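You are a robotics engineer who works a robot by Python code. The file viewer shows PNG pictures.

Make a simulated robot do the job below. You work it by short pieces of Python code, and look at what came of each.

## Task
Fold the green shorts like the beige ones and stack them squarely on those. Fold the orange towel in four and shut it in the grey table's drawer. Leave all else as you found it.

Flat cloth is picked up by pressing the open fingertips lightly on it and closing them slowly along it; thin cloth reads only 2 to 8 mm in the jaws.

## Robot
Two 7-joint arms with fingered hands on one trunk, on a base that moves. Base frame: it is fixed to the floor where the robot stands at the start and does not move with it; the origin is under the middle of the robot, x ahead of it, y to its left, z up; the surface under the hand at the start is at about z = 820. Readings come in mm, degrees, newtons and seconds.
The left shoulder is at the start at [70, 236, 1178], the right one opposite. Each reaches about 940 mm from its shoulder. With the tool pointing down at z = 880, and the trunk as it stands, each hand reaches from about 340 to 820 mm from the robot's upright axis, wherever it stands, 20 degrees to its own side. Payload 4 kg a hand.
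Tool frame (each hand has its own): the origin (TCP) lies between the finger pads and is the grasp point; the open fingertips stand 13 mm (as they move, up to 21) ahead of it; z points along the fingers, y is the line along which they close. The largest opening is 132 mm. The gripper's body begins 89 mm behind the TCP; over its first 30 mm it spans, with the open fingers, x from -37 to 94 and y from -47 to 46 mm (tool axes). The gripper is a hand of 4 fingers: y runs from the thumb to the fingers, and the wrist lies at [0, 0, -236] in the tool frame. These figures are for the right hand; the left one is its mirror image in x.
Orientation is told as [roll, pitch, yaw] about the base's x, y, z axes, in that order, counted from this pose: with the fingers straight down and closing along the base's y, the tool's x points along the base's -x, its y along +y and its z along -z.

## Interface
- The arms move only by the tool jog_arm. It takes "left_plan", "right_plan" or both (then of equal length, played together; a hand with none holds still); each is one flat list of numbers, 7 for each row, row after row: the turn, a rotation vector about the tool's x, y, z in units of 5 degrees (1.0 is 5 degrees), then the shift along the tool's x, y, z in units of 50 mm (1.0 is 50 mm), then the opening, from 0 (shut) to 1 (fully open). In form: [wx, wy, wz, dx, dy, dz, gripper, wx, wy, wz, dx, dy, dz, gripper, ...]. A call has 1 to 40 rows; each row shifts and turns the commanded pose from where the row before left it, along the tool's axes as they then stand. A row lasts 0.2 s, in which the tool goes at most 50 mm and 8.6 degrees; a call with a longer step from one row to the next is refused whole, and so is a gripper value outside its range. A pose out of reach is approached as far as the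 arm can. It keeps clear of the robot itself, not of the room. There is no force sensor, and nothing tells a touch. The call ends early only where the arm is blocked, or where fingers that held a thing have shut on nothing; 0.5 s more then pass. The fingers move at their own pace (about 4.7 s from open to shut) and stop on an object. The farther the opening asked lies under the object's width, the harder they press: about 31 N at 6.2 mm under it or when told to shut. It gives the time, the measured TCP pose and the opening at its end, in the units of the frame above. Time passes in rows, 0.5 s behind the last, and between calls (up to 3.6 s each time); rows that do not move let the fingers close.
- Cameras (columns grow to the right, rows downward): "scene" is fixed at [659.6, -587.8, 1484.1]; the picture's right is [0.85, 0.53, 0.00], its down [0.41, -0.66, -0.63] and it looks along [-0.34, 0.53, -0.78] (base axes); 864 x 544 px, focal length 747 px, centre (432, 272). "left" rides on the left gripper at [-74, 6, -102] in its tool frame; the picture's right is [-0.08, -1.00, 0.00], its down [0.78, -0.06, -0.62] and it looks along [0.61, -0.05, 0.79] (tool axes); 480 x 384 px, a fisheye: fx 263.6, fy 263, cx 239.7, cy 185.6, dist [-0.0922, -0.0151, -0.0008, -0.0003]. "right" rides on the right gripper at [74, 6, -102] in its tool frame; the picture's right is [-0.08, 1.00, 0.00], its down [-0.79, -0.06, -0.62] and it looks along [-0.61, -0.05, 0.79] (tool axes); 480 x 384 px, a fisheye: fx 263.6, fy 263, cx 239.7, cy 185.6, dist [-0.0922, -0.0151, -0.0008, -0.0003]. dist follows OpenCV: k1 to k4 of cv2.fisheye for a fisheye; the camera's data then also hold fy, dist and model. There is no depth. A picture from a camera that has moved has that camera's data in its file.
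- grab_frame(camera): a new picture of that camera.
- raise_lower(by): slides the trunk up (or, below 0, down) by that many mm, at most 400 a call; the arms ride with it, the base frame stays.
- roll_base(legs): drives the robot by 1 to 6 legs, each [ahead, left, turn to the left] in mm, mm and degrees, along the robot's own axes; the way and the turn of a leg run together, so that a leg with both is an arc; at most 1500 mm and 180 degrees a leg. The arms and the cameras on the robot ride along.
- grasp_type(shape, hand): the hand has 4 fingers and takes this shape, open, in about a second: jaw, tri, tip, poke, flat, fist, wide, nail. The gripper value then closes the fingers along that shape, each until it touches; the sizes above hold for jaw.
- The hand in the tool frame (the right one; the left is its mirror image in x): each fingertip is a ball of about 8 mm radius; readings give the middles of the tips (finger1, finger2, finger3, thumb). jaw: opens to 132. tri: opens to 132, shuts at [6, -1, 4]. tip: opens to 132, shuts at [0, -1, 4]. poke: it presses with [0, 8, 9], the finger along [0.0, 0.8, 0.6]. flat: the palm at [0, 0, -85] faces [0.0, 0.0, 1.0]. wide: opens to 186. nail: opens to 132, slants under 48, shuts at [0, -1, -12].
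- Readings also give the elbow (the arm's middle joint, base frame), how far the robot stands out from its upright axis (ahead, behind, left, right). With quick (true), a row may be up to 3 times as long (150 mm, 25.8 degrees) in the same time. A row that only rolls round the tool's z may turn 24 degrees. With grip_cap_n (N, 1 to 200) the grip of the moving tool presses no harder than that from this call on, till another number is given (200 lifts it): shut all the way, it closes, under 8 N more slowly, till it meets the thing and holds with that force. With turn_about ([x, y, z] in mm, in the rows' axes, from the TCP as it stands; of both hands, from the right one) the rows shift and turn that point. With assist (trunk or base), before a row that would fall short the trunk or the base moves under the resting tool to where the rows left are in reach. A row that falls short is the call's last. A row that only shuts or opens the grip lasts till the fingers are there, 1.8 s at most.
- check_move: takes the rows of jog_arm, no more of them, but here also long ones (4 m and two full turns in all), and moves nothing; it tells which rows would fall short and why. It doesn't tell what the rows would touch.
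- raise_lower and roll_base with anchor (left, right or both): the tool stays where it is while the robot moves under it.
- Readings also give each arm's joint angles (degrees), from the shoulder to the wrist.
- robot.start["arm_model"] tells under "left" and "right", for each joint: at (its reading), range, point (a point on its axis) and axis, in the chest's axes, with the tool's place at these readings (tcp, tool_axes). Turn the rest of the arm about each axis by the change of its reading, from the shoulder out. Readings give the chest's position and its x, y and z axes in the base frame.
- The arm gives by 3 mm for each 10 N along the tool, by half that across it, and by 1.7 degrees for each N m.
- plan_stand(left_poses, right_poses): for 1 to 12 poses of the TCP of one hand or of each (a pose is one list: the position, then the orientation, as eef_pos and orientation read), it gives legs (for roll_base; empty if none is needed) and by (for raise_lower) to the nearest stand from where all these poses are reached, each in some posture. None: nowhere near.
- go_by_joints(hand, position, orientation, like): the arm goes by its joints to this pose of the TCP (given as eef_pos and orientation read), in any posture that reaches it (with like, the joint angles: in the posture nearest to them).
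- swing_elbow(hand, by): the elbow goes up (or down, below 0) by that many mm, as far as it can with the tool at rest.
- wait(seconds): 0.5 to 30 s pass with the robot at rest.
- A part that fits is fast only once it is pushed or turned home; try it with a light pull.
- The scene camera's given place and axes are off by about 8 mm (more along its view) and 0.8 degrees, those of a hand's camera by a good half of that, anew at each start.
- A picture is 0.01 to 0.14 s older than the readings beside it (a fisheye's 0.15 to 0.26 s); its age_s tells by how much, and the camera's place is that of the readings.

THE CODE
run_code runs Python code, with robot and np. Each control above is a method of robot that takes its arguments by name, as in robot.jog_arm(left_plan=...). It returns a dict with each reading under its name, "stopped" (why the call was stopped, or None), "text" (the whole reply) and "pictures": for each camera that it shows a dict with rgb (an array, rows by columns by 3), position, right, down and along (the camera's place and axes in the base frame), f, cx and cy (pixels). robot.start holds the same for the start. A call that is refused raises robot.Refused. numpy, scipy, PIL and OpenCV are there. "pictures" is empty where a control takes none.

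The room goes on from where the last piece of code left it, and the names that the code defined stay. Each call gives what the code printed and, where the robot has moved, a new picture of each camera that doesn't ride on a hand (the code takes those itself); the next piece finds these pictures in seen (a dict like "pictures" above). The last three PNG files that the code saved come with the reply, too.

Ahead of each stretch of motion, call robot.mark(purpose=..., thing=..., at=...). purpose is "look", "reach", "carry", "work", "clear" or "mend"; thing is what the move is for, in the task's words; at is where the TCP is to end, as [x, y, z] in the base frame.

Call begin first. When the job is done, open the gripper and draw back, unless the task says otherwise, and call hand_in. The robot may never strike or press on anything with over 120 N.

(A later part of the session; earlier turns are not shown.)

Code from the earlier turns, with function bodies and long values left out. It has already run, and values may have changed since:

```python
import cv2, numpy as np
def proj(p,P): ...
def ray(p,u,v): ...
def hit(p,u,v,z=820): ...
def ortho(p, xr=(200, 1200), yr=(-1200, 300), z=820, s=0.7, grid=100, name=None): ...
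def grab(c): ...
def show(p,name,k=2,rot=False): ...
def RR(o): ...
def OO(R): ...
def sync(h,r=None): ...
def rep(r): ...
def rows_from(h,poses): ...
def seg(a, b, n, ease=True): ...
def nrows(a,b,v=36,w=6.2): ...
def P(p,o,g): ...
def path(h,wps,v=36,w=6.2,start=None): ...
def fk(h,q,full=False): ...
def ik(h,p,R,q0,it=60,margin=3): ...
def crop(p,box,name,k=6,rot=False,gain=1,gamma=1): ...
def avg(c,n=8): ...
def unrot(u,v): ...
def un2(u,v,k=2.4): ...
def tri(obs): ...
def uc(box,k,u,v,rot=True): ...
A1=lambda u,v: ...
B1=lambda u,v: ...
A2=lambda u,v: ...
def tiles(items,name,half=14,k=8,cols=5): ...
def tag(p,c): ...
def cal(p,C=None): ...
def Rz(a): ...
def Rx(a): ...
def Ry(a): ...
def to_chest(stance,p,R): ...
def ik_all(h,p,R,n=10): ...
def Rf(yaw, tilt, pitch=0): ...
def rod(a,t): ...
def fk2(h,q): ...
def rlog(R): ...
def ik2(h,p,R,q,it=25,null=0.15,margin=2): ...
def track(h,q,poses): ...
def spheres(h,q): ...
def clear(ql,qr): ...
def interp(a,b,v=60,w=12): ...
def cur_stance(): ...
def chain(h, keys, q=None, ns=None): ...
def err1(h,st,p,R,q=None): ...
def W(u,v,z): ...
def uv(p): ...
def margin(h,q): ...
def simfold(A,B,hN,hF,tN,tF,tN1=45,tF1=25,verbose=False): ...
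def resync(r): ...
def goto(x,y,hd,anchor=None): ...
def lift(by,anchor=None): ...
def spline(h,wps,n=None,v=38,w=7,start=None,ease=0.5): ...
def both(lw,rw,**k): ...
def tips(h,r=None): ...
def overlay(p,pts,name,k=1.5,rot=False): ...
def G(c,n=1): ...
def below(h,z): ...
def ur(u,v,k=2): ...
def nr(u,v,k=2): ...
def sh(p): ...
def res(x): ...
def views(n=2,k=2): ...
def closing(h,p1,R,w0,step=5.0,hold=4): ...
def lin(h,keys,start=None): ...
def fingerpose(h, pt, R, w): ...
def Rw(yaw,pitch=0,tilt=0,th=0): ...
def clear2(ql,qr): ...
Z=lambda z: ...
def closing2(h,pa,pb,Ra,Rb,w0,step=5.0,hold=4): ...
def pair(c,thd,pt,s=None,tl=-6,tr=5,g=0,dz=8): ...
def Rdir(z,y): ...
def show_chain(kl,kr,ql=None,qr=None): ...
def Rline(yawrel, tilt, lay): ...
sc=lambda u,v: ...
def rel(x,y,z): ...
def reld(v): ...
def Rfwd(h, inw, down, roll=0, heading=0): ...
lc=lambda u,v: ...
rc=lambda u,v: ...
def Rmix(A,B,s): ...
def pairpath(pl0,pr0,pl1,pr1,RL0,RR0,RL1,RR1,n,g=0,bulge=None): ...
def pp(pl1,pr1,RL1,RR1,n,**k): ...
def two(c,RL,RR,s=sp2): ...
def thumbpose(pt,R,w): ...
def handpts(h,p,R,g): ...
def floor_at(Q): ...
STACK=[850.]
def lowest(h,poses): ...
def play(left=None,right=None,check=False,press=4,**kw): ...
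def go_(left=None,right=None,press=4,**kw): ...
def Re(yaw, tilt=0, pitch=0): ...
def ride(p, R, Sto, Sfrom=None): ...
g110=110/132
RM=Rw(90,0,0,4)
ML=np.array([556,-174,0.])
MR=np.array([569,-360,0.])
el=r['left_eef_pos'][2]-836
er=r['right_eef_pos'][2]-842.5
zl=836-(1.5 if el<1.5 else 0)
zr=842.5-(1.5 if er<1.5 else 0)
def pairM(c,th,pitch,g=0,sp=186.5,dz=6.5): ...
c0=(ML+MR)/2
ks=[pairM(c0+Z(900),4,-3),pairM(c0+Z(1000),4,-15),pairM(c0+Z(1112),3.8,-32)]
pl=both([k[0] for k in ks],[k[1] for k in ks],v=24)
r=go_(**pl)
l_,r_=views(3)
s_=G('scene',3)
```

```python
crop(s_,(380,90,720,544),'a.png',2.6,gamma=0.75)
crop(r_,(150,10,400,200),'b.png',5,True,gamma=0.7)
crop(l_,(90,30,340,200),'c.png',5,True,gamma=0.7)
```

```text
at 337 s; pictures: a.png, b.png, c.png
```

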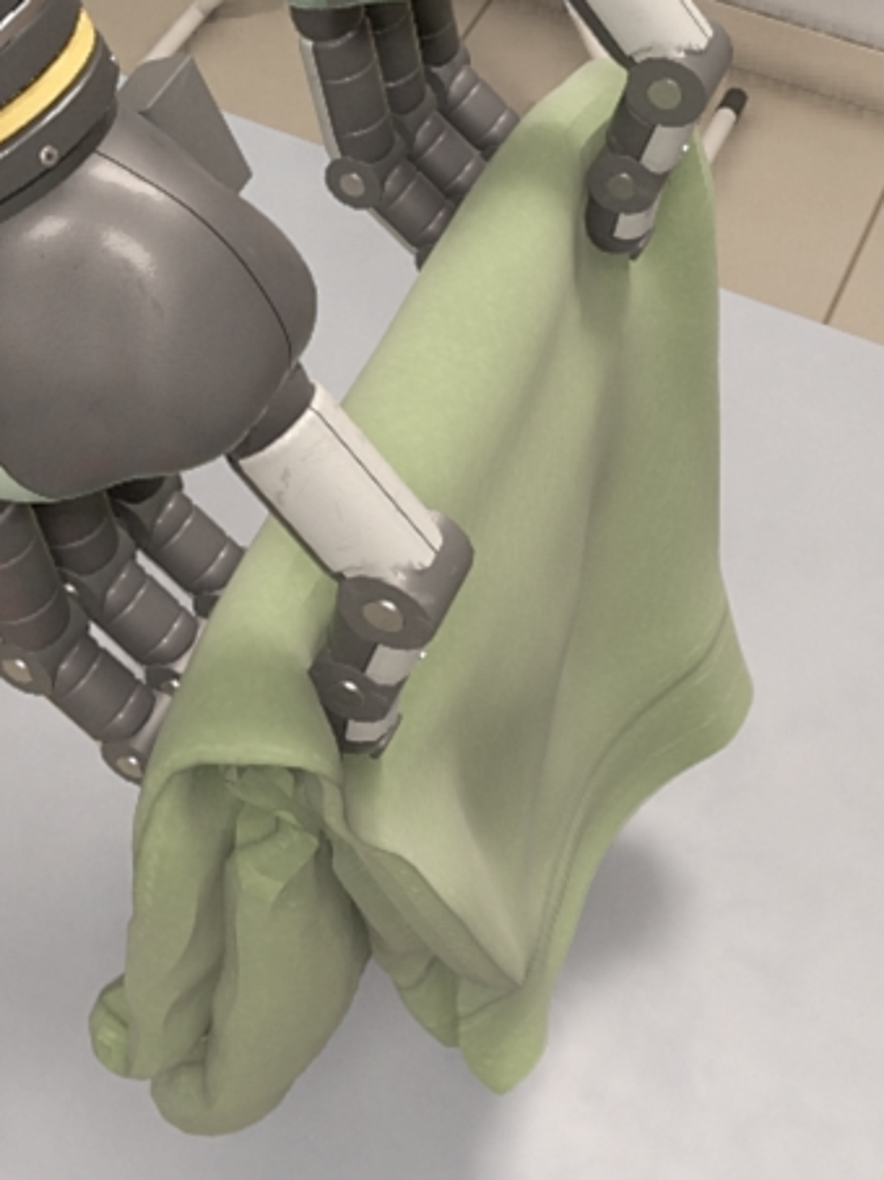

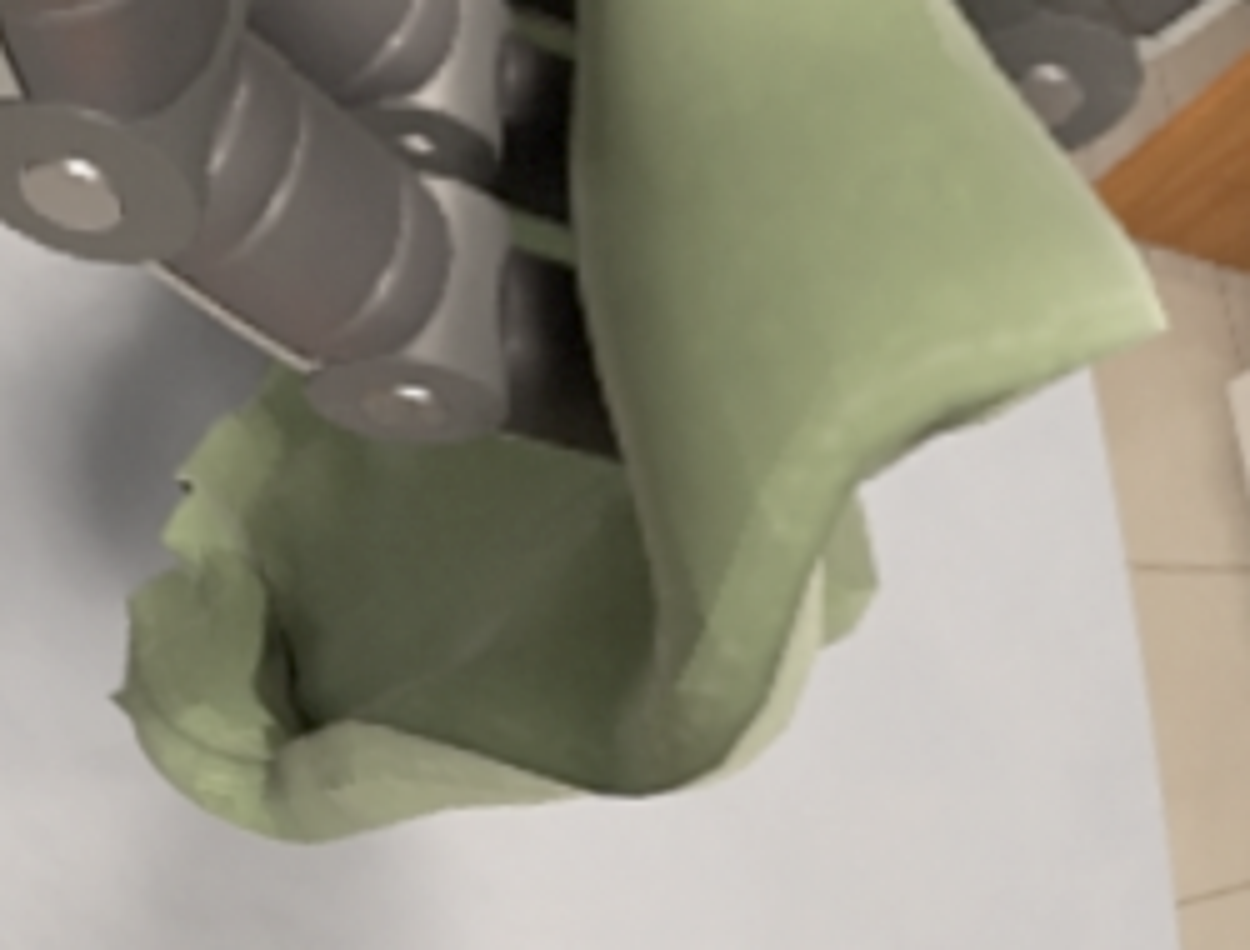

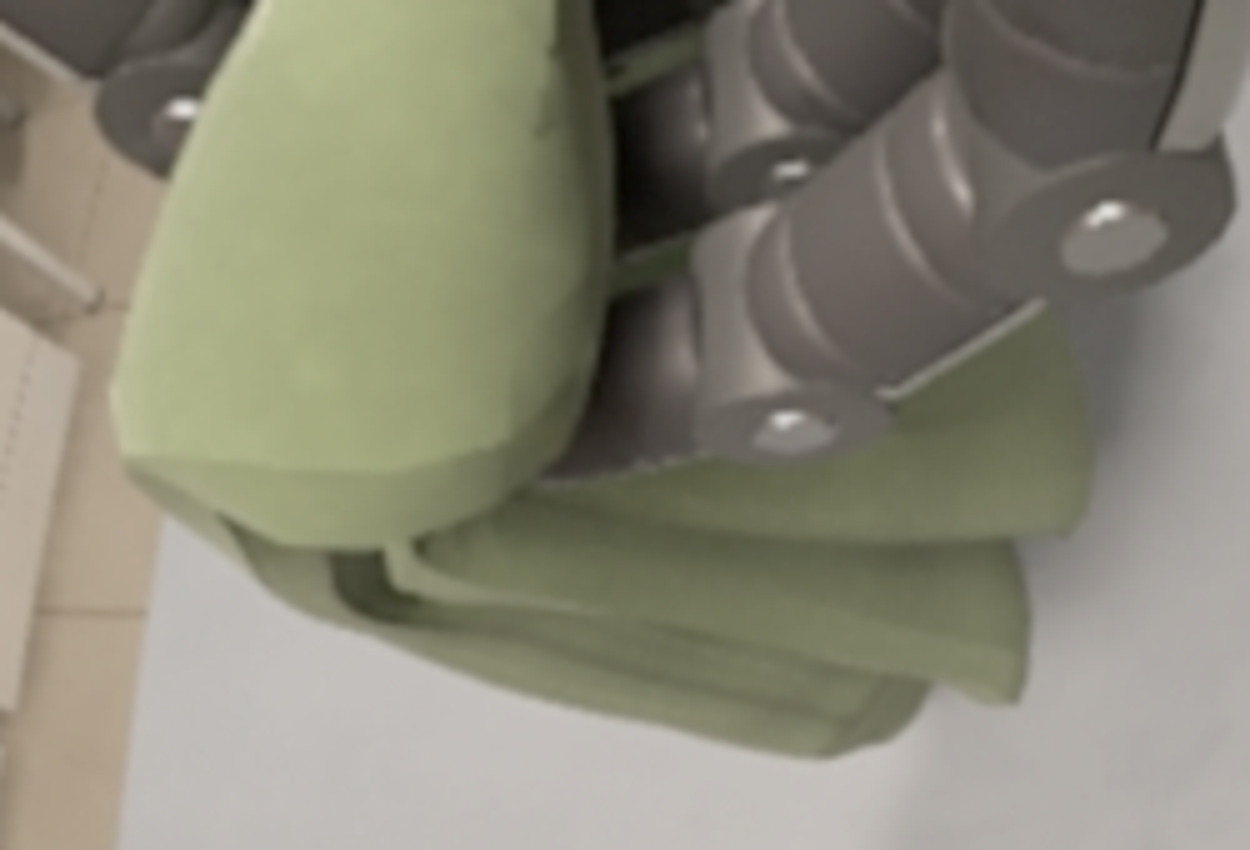

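```python
bs=(380,90,720,544); bl=(90,30,340,200); br=(150,10,400,200)
print('waist left',tri([(s_,uc(bs,2.6,748,705,False)),(l_,uc(bl,5,830,755))]))
print('waist right',tri([(s_,uc(bs,2.6,503,1090,False)),(r_,uc(br,5,870,590))]))
print('hem right',tri([(s_,uc(bs,2.6,92,1035,False)),(r_,uc(br,5,120,695))]))
print('fold right',tri([(s_,uc(bs,2.6,335,775,False)),(r_,uc(br,5,1162,322))]))
print('fold right2',tri([(s_,uc(bs,2.6,150,790,False)),(r_,uc(br,5,665,785))]))
cE=np.array([296.5,-713,0.])
for bx in (-250,-200):
    S=(bx,-742,3.4,1291); print(S)
    ks=[pairM([535,-712,1112],3.4,-38),pairM([430,-710,1020],3.4,-44),pairM(cE+Z(885),3.4,-50),pairM(cE+[-75,0,895],3.4,-50)]
    show_chain([(S,k[0][0],k[0][1]) for k in ks],[(S,k[1][0],k[1][1]) for k in ks])
```

```text
waist left (array([ 628.1, -136.4,  863.9]), [23.2, 23.2])
waist right (array([ 642.2, -373.3, 1024. ]), [5.4, 5.4])
hem right (array([ 528.3, -396.1,  946.2]), [2.7, 2.7])
fold right (array([ 589.1, -387.4, 1141.4]), [1.6, 1.6])
fold right2 (array([ 554.8, -415.9, 1133. ]), [7.4, 7.4])
(-250, -742, 3.4, 1291)
  L [ 110.   11. -115.   68.  -58.   -6.  -31.] 0 0  R [ 111.   16. -114.   71.  -57.   -6.  -34.] 0 0 (71, (11, 11))
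  L [ 103.   22. -113.   99.  -59.  -33.  -16.] 0 0  R [ 103.   26. -113.  101.  -58.  -33.  -19.] 0 0 (71, (11, 11))
  L [  83.   23. -118.  114.  -62.  -68.   -2.] 0 0  R [  83.   25. -117.  116.  -61.  -68.   -5.] 0 0 (71, (11, 11))
  L [  99.  -11. -144.  125.  -82.  -57.   62.] 1 0  R [ 35.  34. -66. 127. -74. -91. -35.] 1 0 (17, (9, 11))
(-200, -742, 3.4, 1291)
  L [ 114.   16. -114.   83.  -60.  -10.  -23.] 0 0  R [ 114.   21. -114.   85.  -60.  -10.  -26.] 0 0 (71, (11, 11))
  L [ 106.   23. -115.  110.  -63.  -36.   -6.] 0 0  R [ 106.   26. -115.  111.  -63.  -36.   -8.] 0 0 (71, (11, 11))
  L [  91.    6. -133.  120.  -82.  -64.   40.] 0 0  R [  92.    6. -133.  121.  -82.  -63.   40.] 0 0 (-27, (9, 9))
  L [ 103.  -21. -145.  131.  -82.  -49.   74.] 22 22  R [ 104.  -21. -145.  132.  -82.  -50.   75.] 19 19 (-64, (9, 9))
at 337 s; pictures: none, as the robot has not moved
```

```python
robot.mark(purpose='carry',thing='green shorts',at=[535,-620,1125])
ks=[pairM(c0+[25,0,1128],3.8,-35)]
r=go_(**both([k[0] for k in ks],[k[1] for k in ks],v=20),quiet=True)
goto(-300,-745,3.4)
ks=[pairM([538,-722,1122],3.4,-42)]
pl=both([k[0] for k in ks],[k[1] for k in ks],v=26,ease=0.9); print(len(pl['left']))
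r=go_(**pl)
l_,r_=views(3)
ortho(l_,(200,700),(-920,-450),z=850,s=1.8,grid=50,name='o.png')
ortho(r_,(200,700),(-950,-480),z=856,s=1.8,grid=50,name='a.png')
```

```text
left lowest clearance 281.4 at row 1
right lowest clearance 287.9 at row 1
every row is in reach
left fingertips at the last pose, as now bent (base frame): [[574.0, -152.0, 1118.0], [575.0, -175.0, 1116.0], [577.0, -198.0, 1118.0], [592.0, -174.0, 1132.0]]
right fingertips at the last pose, as now bent (base frame): [[588.0, -384.0, 1124.0], [585.0, -361.0, 1122.0], [584.0, -338.0, 1124.0], [604.0, -360.0, 1139.0]]
t 341.8 stopped: None
  left [292.9, -625.6, 1127.1] [-34.9, 0.0, 92.8] w 9.5 elb [27.9, -375.0, 1462.1] q [123.0, 23.8, -111.2, 113.3, -69.8, -10.3, -2.6] | cmd err [0. 0. 0.]
  right [302.0, -811.4, 1134.6] [-34.8, -0.1, 92.7] w 11.0 elb [65.0, -1087.9, 1463.0] q [124.0, 26.7, -111.0, 114.9, -71.1, -9.8, -2.4] | cmd err [0. 0. 0.]
  base [-301.3, -748.4, 3.8] chest [-297.0, -745.0, 1291.5]
10
left lowest clearance 251.8 at row 10
right lowest clearance 258.3 at row 10
every row is in reach
left fingertips at the last pose, as now bent (base frame): [[526.0, -606.0, 1113.0], [527.0, -629.0, 1111.0], [529.0, -652.0, 1113.0], [542.0, -628.0, 1128.0]]
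right fingertips at the last pose, as now bent (base frame): [[538.0, -839.0, 1118.0], [536.0, -816.0, 1116.0], [535.0, -793.0, 1117.0], [552.0, -815.0, 1135.0]]
t 344.9 stopped: None
  left [533.1, -629.1, 1121.9] [-41.8, -0.2, 93.3] w 9.5 elb [86.0, -482.8, 1393.0] q [109.4, 4.7, -119.0, 55.5, -52.4, -2.7, -34.5] | cmd err [ 0.6 -0.2 -0.1]
  right [543.4, -815.0, 1128.8] [-42.0, -0.1, 93.3] w 11.0 elb [113.0, -1008.0, 1400.7] q [110.8, 13.3, -118.3, 62.1, -51.5, -4.3, -37.0] | cmd err [-0.1  0.1  0.3]
  base [-301.2, -748.4, 3.8] chest [-295.0, -745.1, 1291.7]
at 345 s; pictures: scene, v.png, o.png, a.png
```

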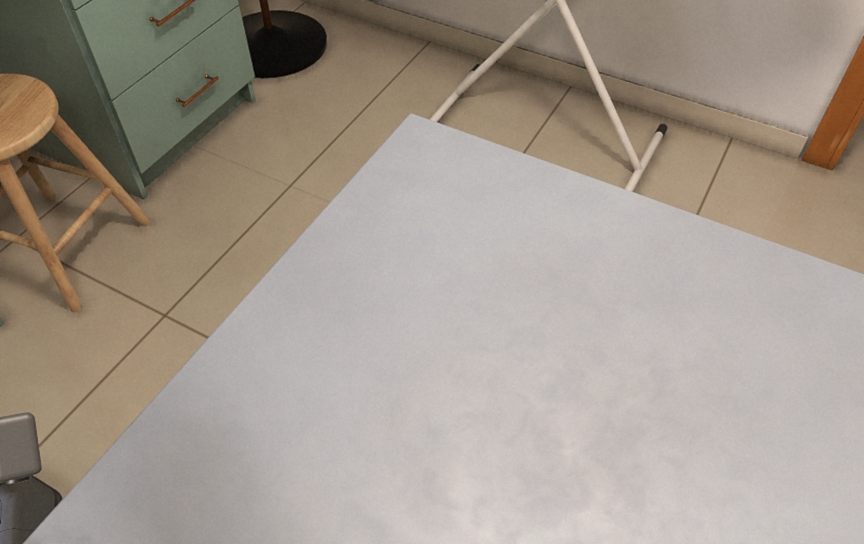

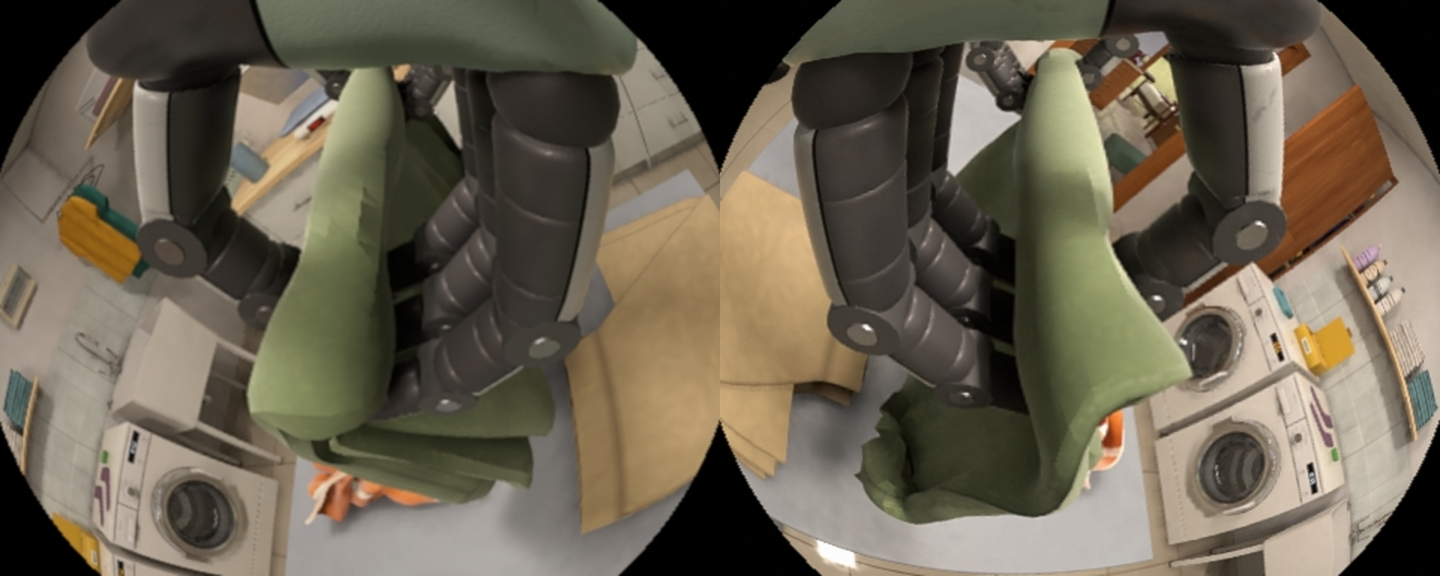

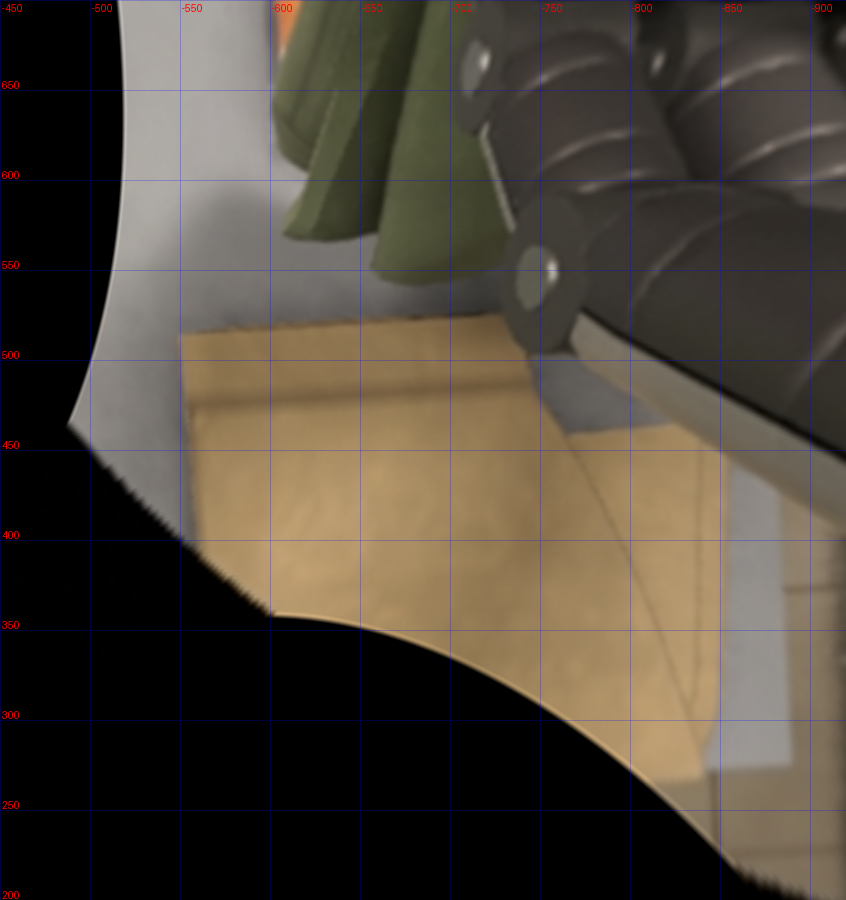

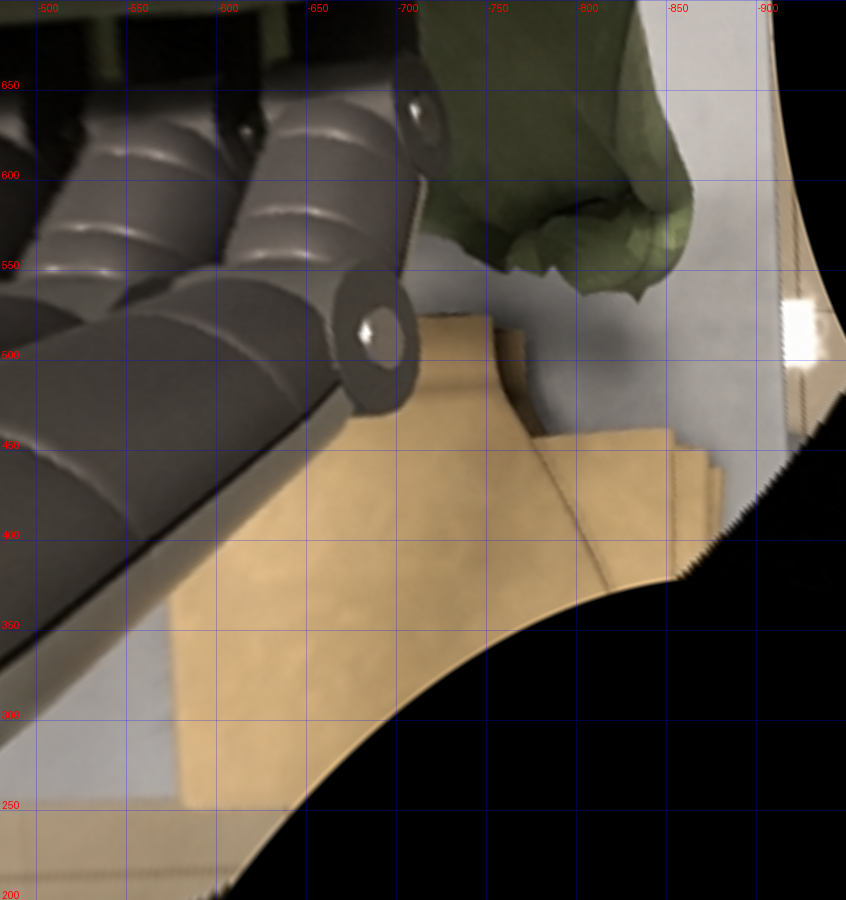

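```python
robot.mark(purpose='work',thing='fold the green shorts across and lay them on the beige ones',at=[298,-619,888])
ks=[pairM([544,-722,1066],3.4,-42),pairM([494,-728,1012],3.4,-44),pairM([430,-722,990],3.4,-46),pairM([364,-713,942],3.4,-48),pairM([318,-711,900],3.4,-50)]
pl=both([k[0] for k in ks],[k[1] for k in ks],v=20); print(len(pl['left']))
r=go_(**pl)
l_,r_=views(3)
ortho(l_,(200,700),(-920,-450),z=862,s=1.8,grid=50,name='o.png')
ortho(r_,(200,700),(-950,-480),z=868,s=1.8,grid=50,name='a.png')
```

```text
18
left lowest clearance 25.7 at row 18
right lowest clearance 32.2 at row 18
every row is in reach
left fingertips at the last pose, as now bent (base frame): [[308.0, -595.0, 890.0], [309.0, -618.0, 888.0], [310.0, -641.0, 890.0], [321.0, -618.0, 907.0]]
right fingertips at the last pose, as now bent (base frame): [[320.0, -827.0, 895.0], [318.0, -805.0, 893.0], [317.0, -782.0, 895.0], [332.0, -804.0, 914.0]]
t 349.0 stopped: None
  left [312.7, -618.0, 900.0] [-49.9, 0.0, 93.7] w 9.5 elb [83.1, -392.1, 1292.9] q [93.4, 19.6, -126.0, 106.7, -47.4, -56.1, -10.5] | cmd err [ 0.2 -0.1  0. ]
  right [323.2, -804.2, 906.5] [-50.0, -0.2, 93.4] w 10.8 elb [122.0, -1055.1, 1302.1] q [95.1, 20.8, -127.3, 108.5, -46.6, -55.8, -10.2] | cmd err [-0.3 -0.1  0. ]
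  base [-301.2, -748.4, 3.8] chest [-296.2, -745.1, 1291.3]
at 349 s; pictures: scene, v.png, o.png, a.png
```

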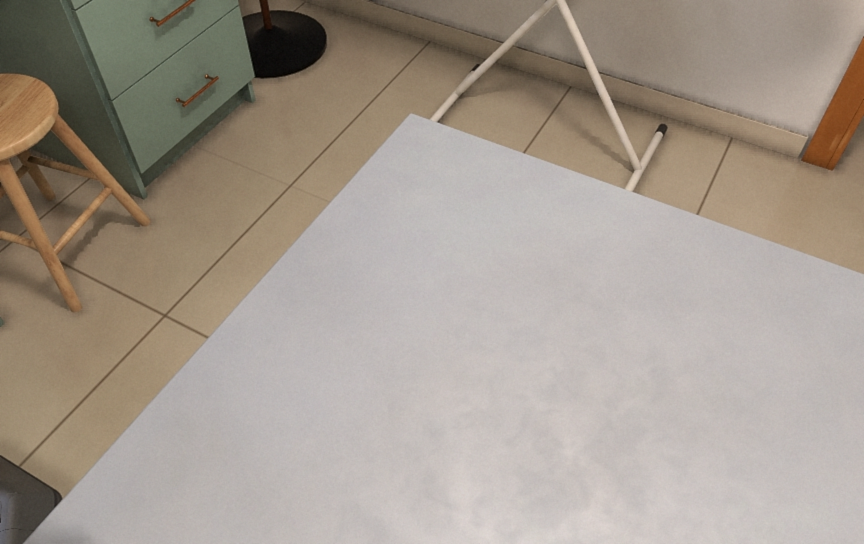

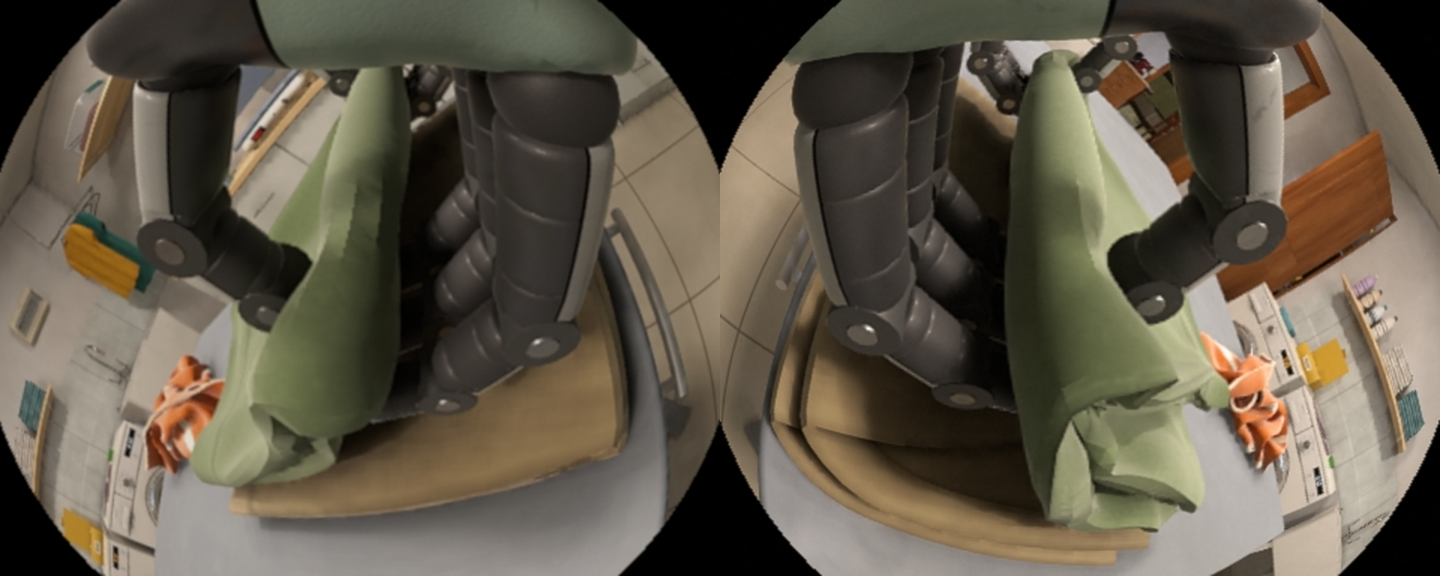

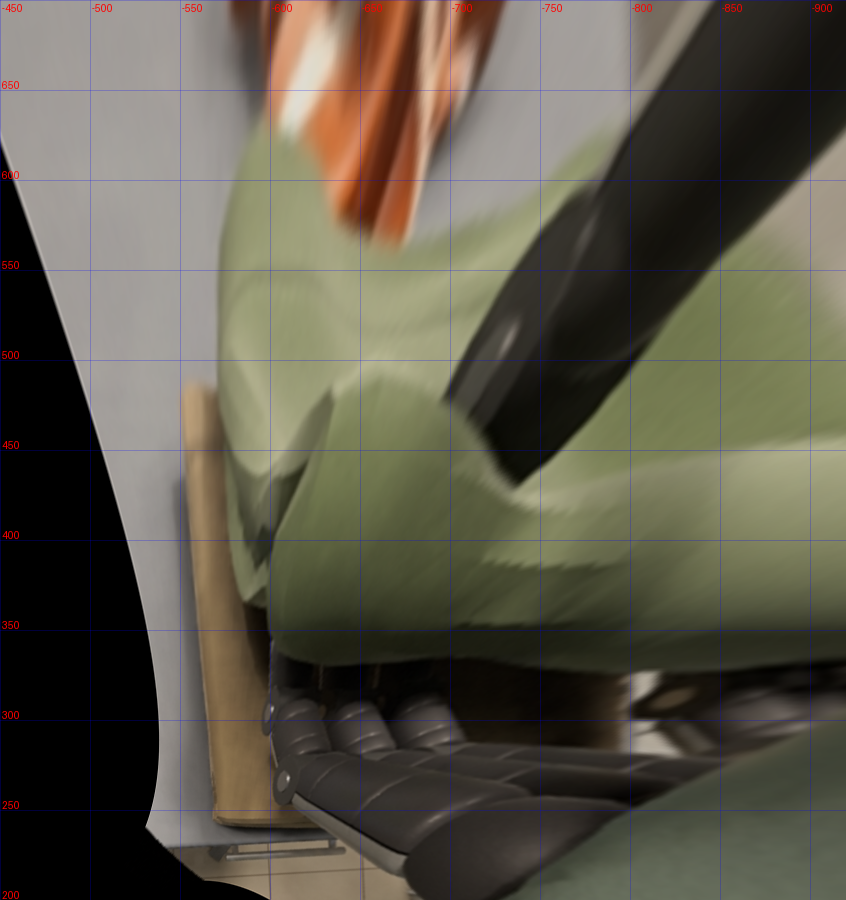

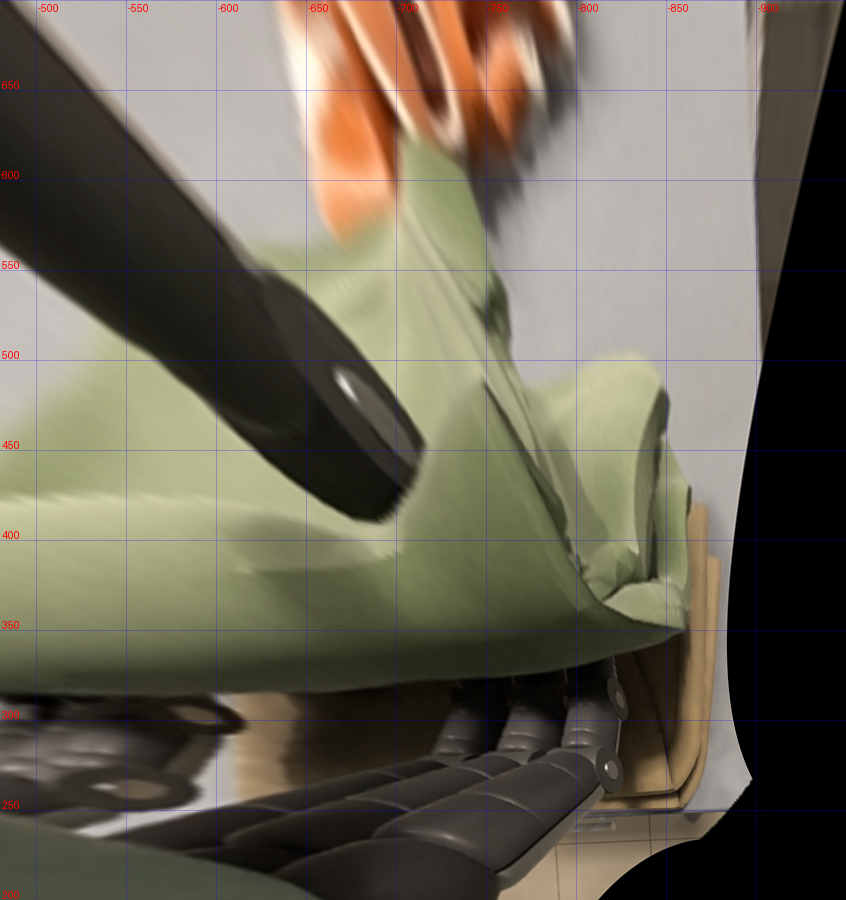

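```python
go=34/132
def lin2(ks):
    return dict(left=lin('left',[(k[0],n) for k,n in ks]),right=lin('right',[(k[1],n) for k,n in ks]))
pl=lin2([(pairM([300,-704,886],3.4,-52),3)])
r=go_(**pl,quiet=True)
robot.mark(purpose='clear',thing='green shorts',at=[200,-611,890])
pl=lin2([(pairM([301,-704,893],3.4,-52,go),5),(pairM([262,-706,891],3.4,-52,go),3),(pairM([205,-709,886],3.4,-52,go),4)])
r=go_(**pl)
l_,r_=views(3)
```

```text
left lowest clearance 10.7 at row 3
right lowest clearance 17.2 at row 3
every row is in reach
left fingertips at the last pose, as now bent (base frame): [[290.0, -588.0, 876.0], [291.0, -611.0, 874.0], [293.0, -634.0, 876.0], [303.0, -611.0, 894.0]]
right fingertips at the last pose, as now bent (base frame): [[303.0, -820.0, 881.0], [301.0, -797.0, 879.0], [300.0, -775.0, 881.0], [314.0, -797.0, 900.0]]
left lowest clearance 3.7 at row 1
right lowest clearance 10.2 at row 1
every row is in reach
left fingertips at the last pose, as now bent (base frame): [[195.0, -593.0, 875.0], [196.0, -616.0, 873.0], [198.0, -639.0, 875.0], [208.0, -615.0, 893.0]]
right fingertips at the last pose, as now bent (base frame): [[208.0, -825.0, 880.0], [206.0, -802.0, 879.0], [205.0, -780.0, 880.0], [219.0, -802.0, 900.0]]
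t 354.1 stopped: None
  left [199.1, -614.7, 885.9] [-51.9, 0.0, 93.4] w 35.6 elb [15.1, -342.0, 1129.0] q [59.5, 30.1, -93.5, 120.0, -84.2, -84.3, -2.9] | cmd err [-0.4  1.2 -0.1]
  right [209.9, -801.5, 892.6] [-52.1, 0.0, 93.5] w 35.2 elb [128.2, -928.8, 1293.0] q [94.0, -0.5, -136.9, 120.2, -85.0, -62.5, 49.7] | cmd err [-0.6  0.6  0.1]
  base [-301.2, -748.4, 3.8] chest [-297.7, -744.3, 1291.2]
at 354 s; pictures: scene, v.png
```

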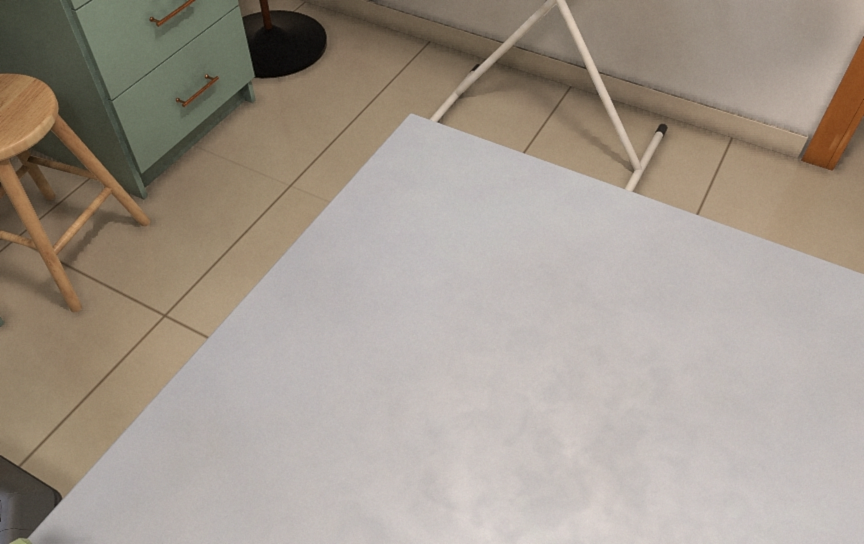

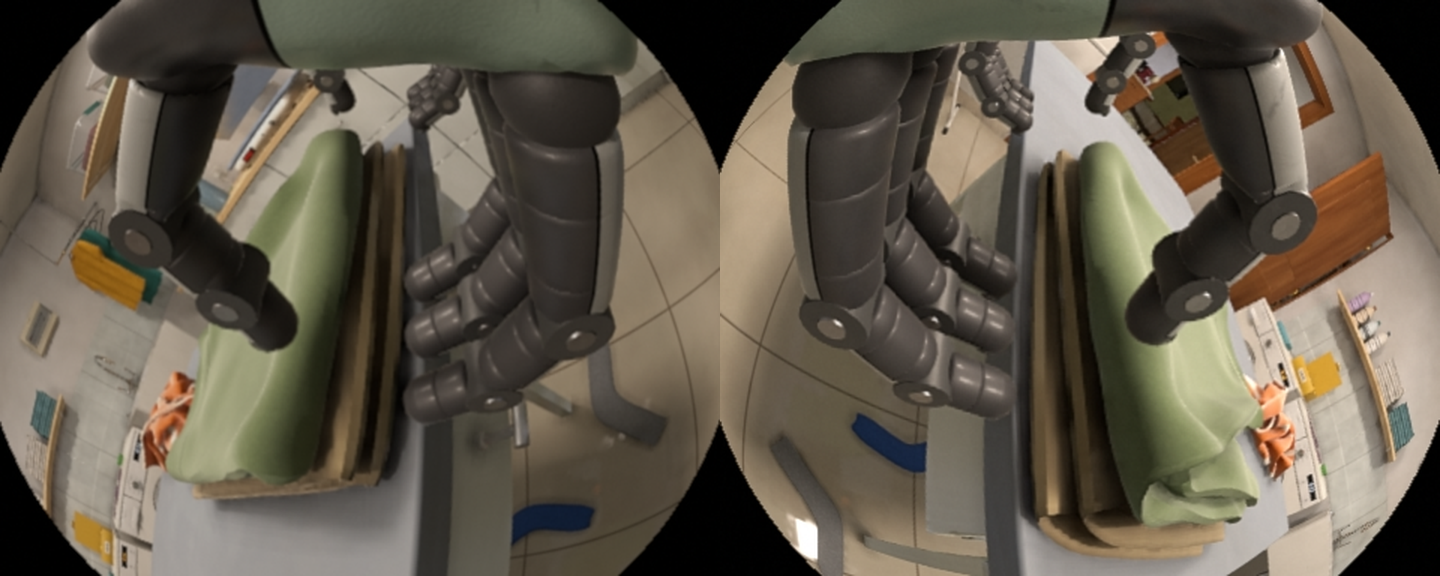

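```python
robot.mark(purpose='look',thing='stacked shorts and orange towel',at=[340,-720,1080])
STACK[0]=900
lw=[P([205,-590,940],Rw(90,-45,0,3.4),.3),P([300,-450,1020],Rw(90,-25,-10,3.4),.4)]
rw=[P([215,-805,950],Rw(85,-42,0,3.4),.5),P([280,-770,1040],Rw(45,-15,0,3.4),.9),P([340,-720,1080],Rw(0,6,0,3.4),1)]
pl=both(lw,rw); print(len(pl['left']))
r=go_(**pl,press=60)
l_,r_=views(4)
crop(r_,(0,0,480,384),'b.png',3,True)
ortho(r_,(200,620),(-920,-500),z=870,s=2.3,grid=50,name='a.png')
```

```text
17
left lowest clearance 73.2 at row 7
right lowest clearance 34.1 at row 1
left hand would fall short: row 11, 12, 13, 14, 15, 16, 17 (row 11: the arm would meet the robot's body; short by 16.0 mm and 2.0 degrees; another posture of the arm reaches the last pose; with assist the robot looks for a place from which the rows are in reach)
left fingertips at the last pose, as now bent (base frame): [[280.0, -429.0, 1001.0], [279.0, -452.0, 1005.0], [279.0, -475.0, 1009.0], [325.0, -449.0, 1029.0]]
right fingertips at the last pose, as now bent (base frame): [[314.0, -697.0, 1078.0], [337.0, -695.0, 1075.0], [360.0, -694.0, 1073.0], [340.0, -747.0, 1077.0]]
NOT RUN
at 354 s; pictures: scene, v.png, b.png, a.png
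```

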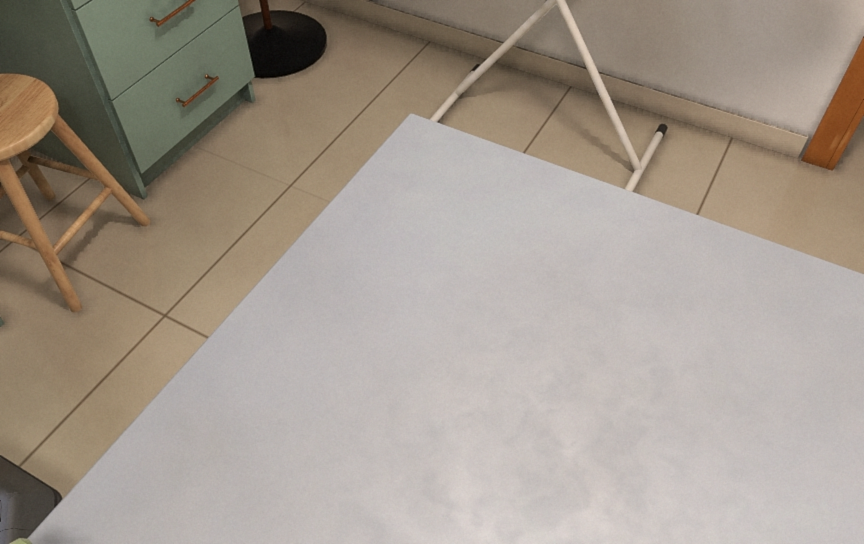

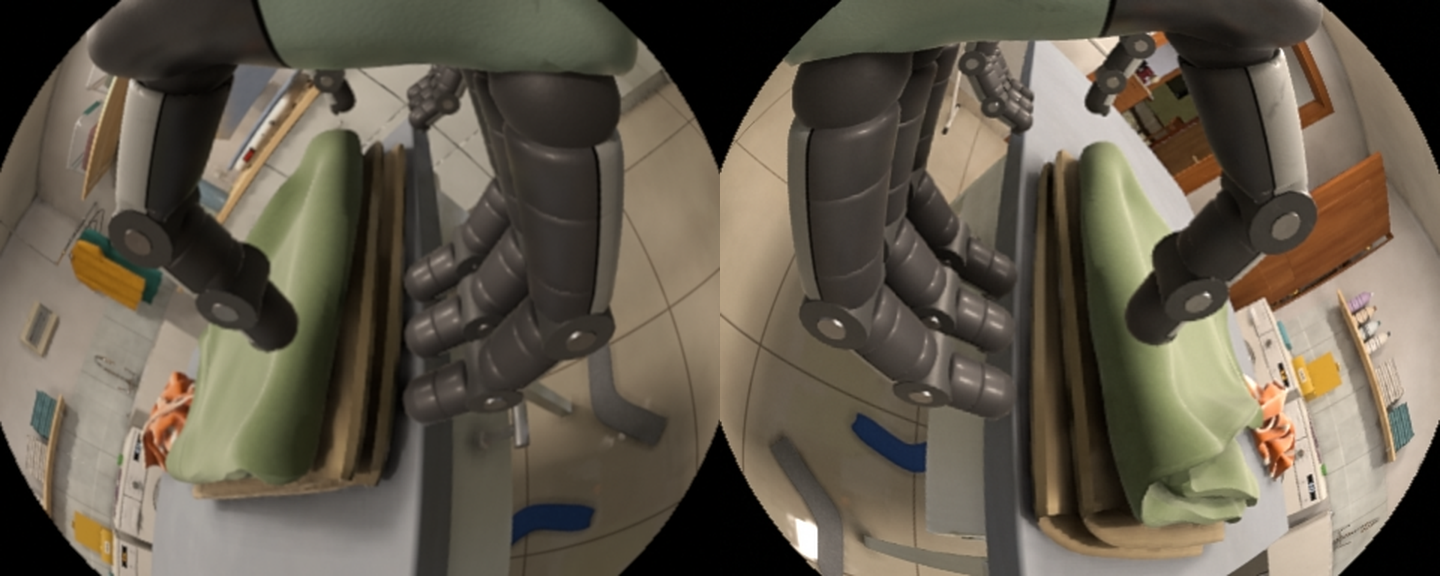

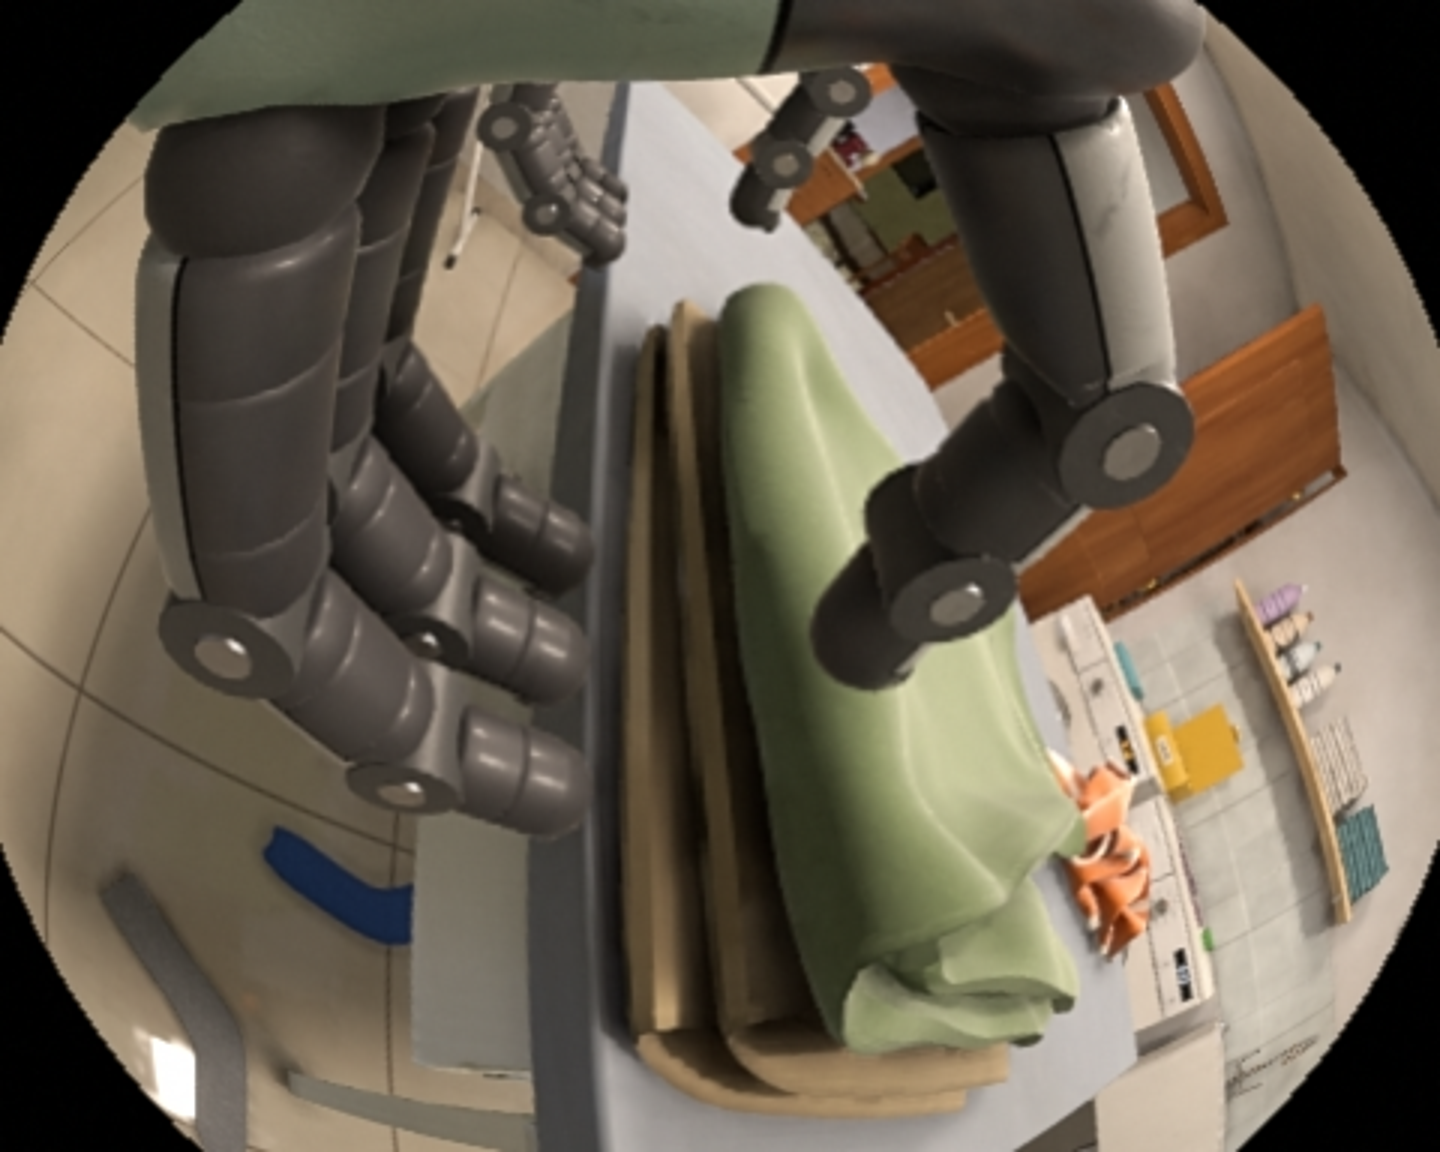

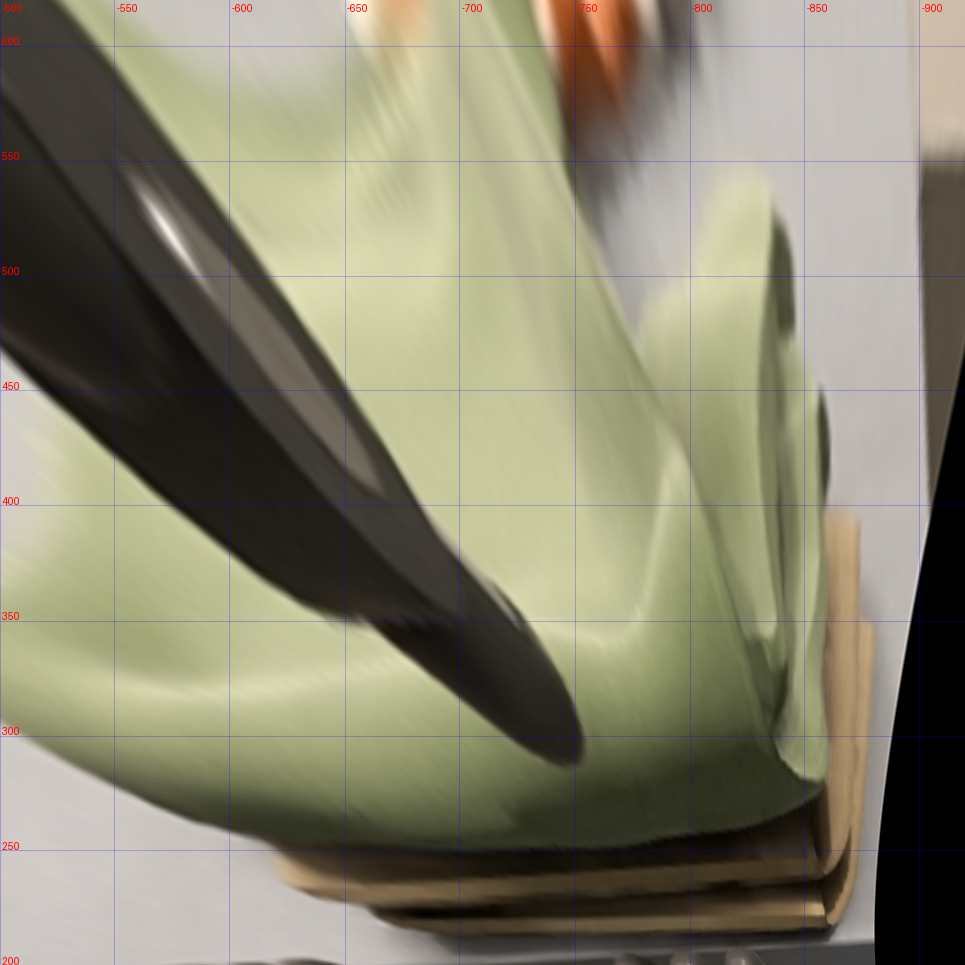

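```python
for lw in ([P([230,-600,945],Rw(90,-48,0,3.4),.3),P([380,-540,1010],Rw(90,-35,-5,3.4),.4)],
           [P([215,-590,935],Rw(90,-48,0,3.4),.3),P([330,-480,960],Rw(90,-30,-15,3.4),.4)],
           [P([225,-600,940],Rw(80,-48,0,3.4),.3),P([330,-520,1000],Rw(50,-30,-10,3.4),.4)]):
    pl=both(lw,rw); r=play(**pl,check=True,press=60)
```

```text
left lowest clearance 33.3 at row 8
right lowest clearance 34.1 at row 1
every row is in reach
left fingertips at the last pose, as now bent (base frame): [[362.0, -519.0, 990.0], [362.0, -541.0, 992.0], [362.0, -564.0, 993.0], [403.0, -539.0, 1023.0]]
right fingertips at the last pose, as now bent (base frame): [[314.0, -697.0, 1078.0], [337.0, -695.0, 1075.0], [360.0, -694.0, 1073.0], [340.0, -747.0, 1077.0]]
left lowest clearance 25.1 at row 11
right lowest clearance 34.1 at row 1
left hand would fall short: row 11, 12, 13, 14, 15, 16, 17 (row 11: the arm would meet the robot's body; short by 15.0 mm and 2.0 degrees; another posture of the arm reaches the last pose; with assist the robot looks for a place from which the rows are in reach)
left fingertips at the last pose, as now bent (base frame): [[312.0, -460.0, 938.0], [311.0, -482.0, 943.0], [309.0, -505.0, 948.0], [355.0, -479.0, 971.0]]
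right fingertips at the last pose, as now bent (base frame): [[314.0, -697.0, 1078.0], [337.0, -695.0, 1075.0], [360.0, -694.0, 1073.0], [340.0, -747.0, 1077.0]]
left lowest clearance 39.9 at row 4
right lowest clearance 34.1 at row 1
left hand would fall short: row 10, 11, 12, 13, 14, 15, 16, 17 (row 10: the arm would meet the robot's body; short by 14.0 mm and 3.0 degrees; another posture of the arm reaches the last pose; with assist the robot looks for a place from which the rows are in reach)
left fingertips at the last pose, as now bent (base frame): [[329.0, -488.0, 989.0], [316.0, -506.0, 984.0], [303.0, -524.0, 979.0], [349.0, -537.0, 1011.0]]
right fingertips at the last pose, as now bent (base frame): [[314.0, -697.0, 1078.0], [337.0, -695.0, 1075.0], [360.0, -694.0, 1073.0], [340.0, -747.0, 1077.0]]
at 354 s; pictures: scene
```

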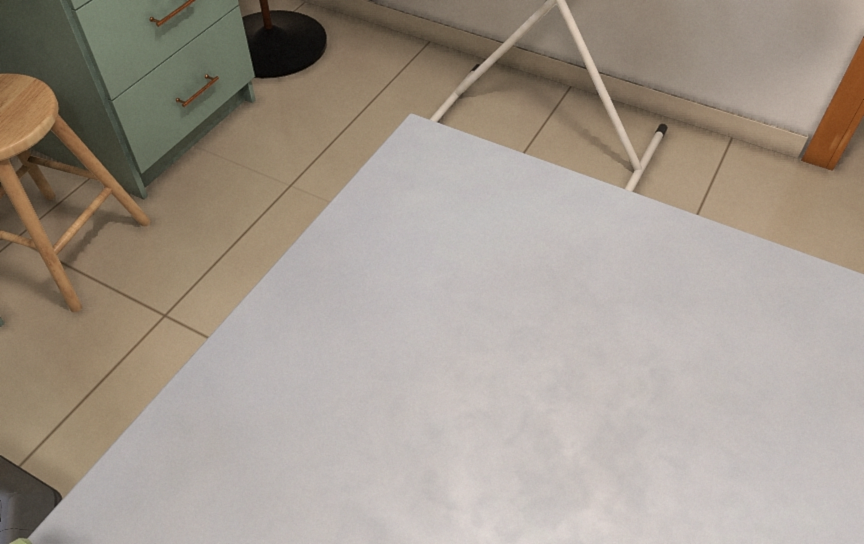

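```python
lw=[P([230,-600,945],Rw(90,-48,0,3.4),.3),P([400,-525,1015],Rw(90,-35,-5,3.4),.4)]
pl=both(lw,rw)
r=go_(**pl,press=60)
l_,r_=views(4)
crop(r_,(0,0,480,384),'b.png',3,True)
ortho(r_,(200,620),(-920,-500),z=870,s=2.3,grid=50,name='a.png')
```

```text
left lowest clearance 37.5 at row 8
right lowest clearance 34.1 at row 1
every row is in reach
left fingertips at the last pose, as now bent (base frame): [[382.0, -504.0, 995.0], [382.0, -526.0, 997.0], [382.0, -549.0, 999.0], [423.0, -524.0, 1028.0]]
right fingertips at the last pose, as now bent (base frame): [[314.0, -697.0, 1078.0], [337.0, -695.0, 1075.0], [360.0, -694.0, 1073.0], [340.0, -747.0, 1077.0]]
t 358.7 stopped: None
  left [399.9, -525.1, 1014.3] [-35.1, 4.3, 90.8] w 52.6 elb [-22.1, -536.9, 1027.0] q [34.9, -8.6, 12.0, 93.7, -52.4, -94.2, -139.6] | cmd err [-0.1 -0.1 -0.7]
  right [338.7, -720.1, 1080.7] [-0.1, 5.8, 3.3] w 132.0 elb [91.9, -862.1, 1408.2] q [114.0, -12.1, -136.7, 45.4, -72.7, 56.9, 54.2] | cmd err [-1.3 -0.1  0.7]
  base [-301.2, -748.4, 3.8] chest [-296.5, -744.3, 1291.9]
at 359 s; pictures: scene, v.png, b.png, a.png
```

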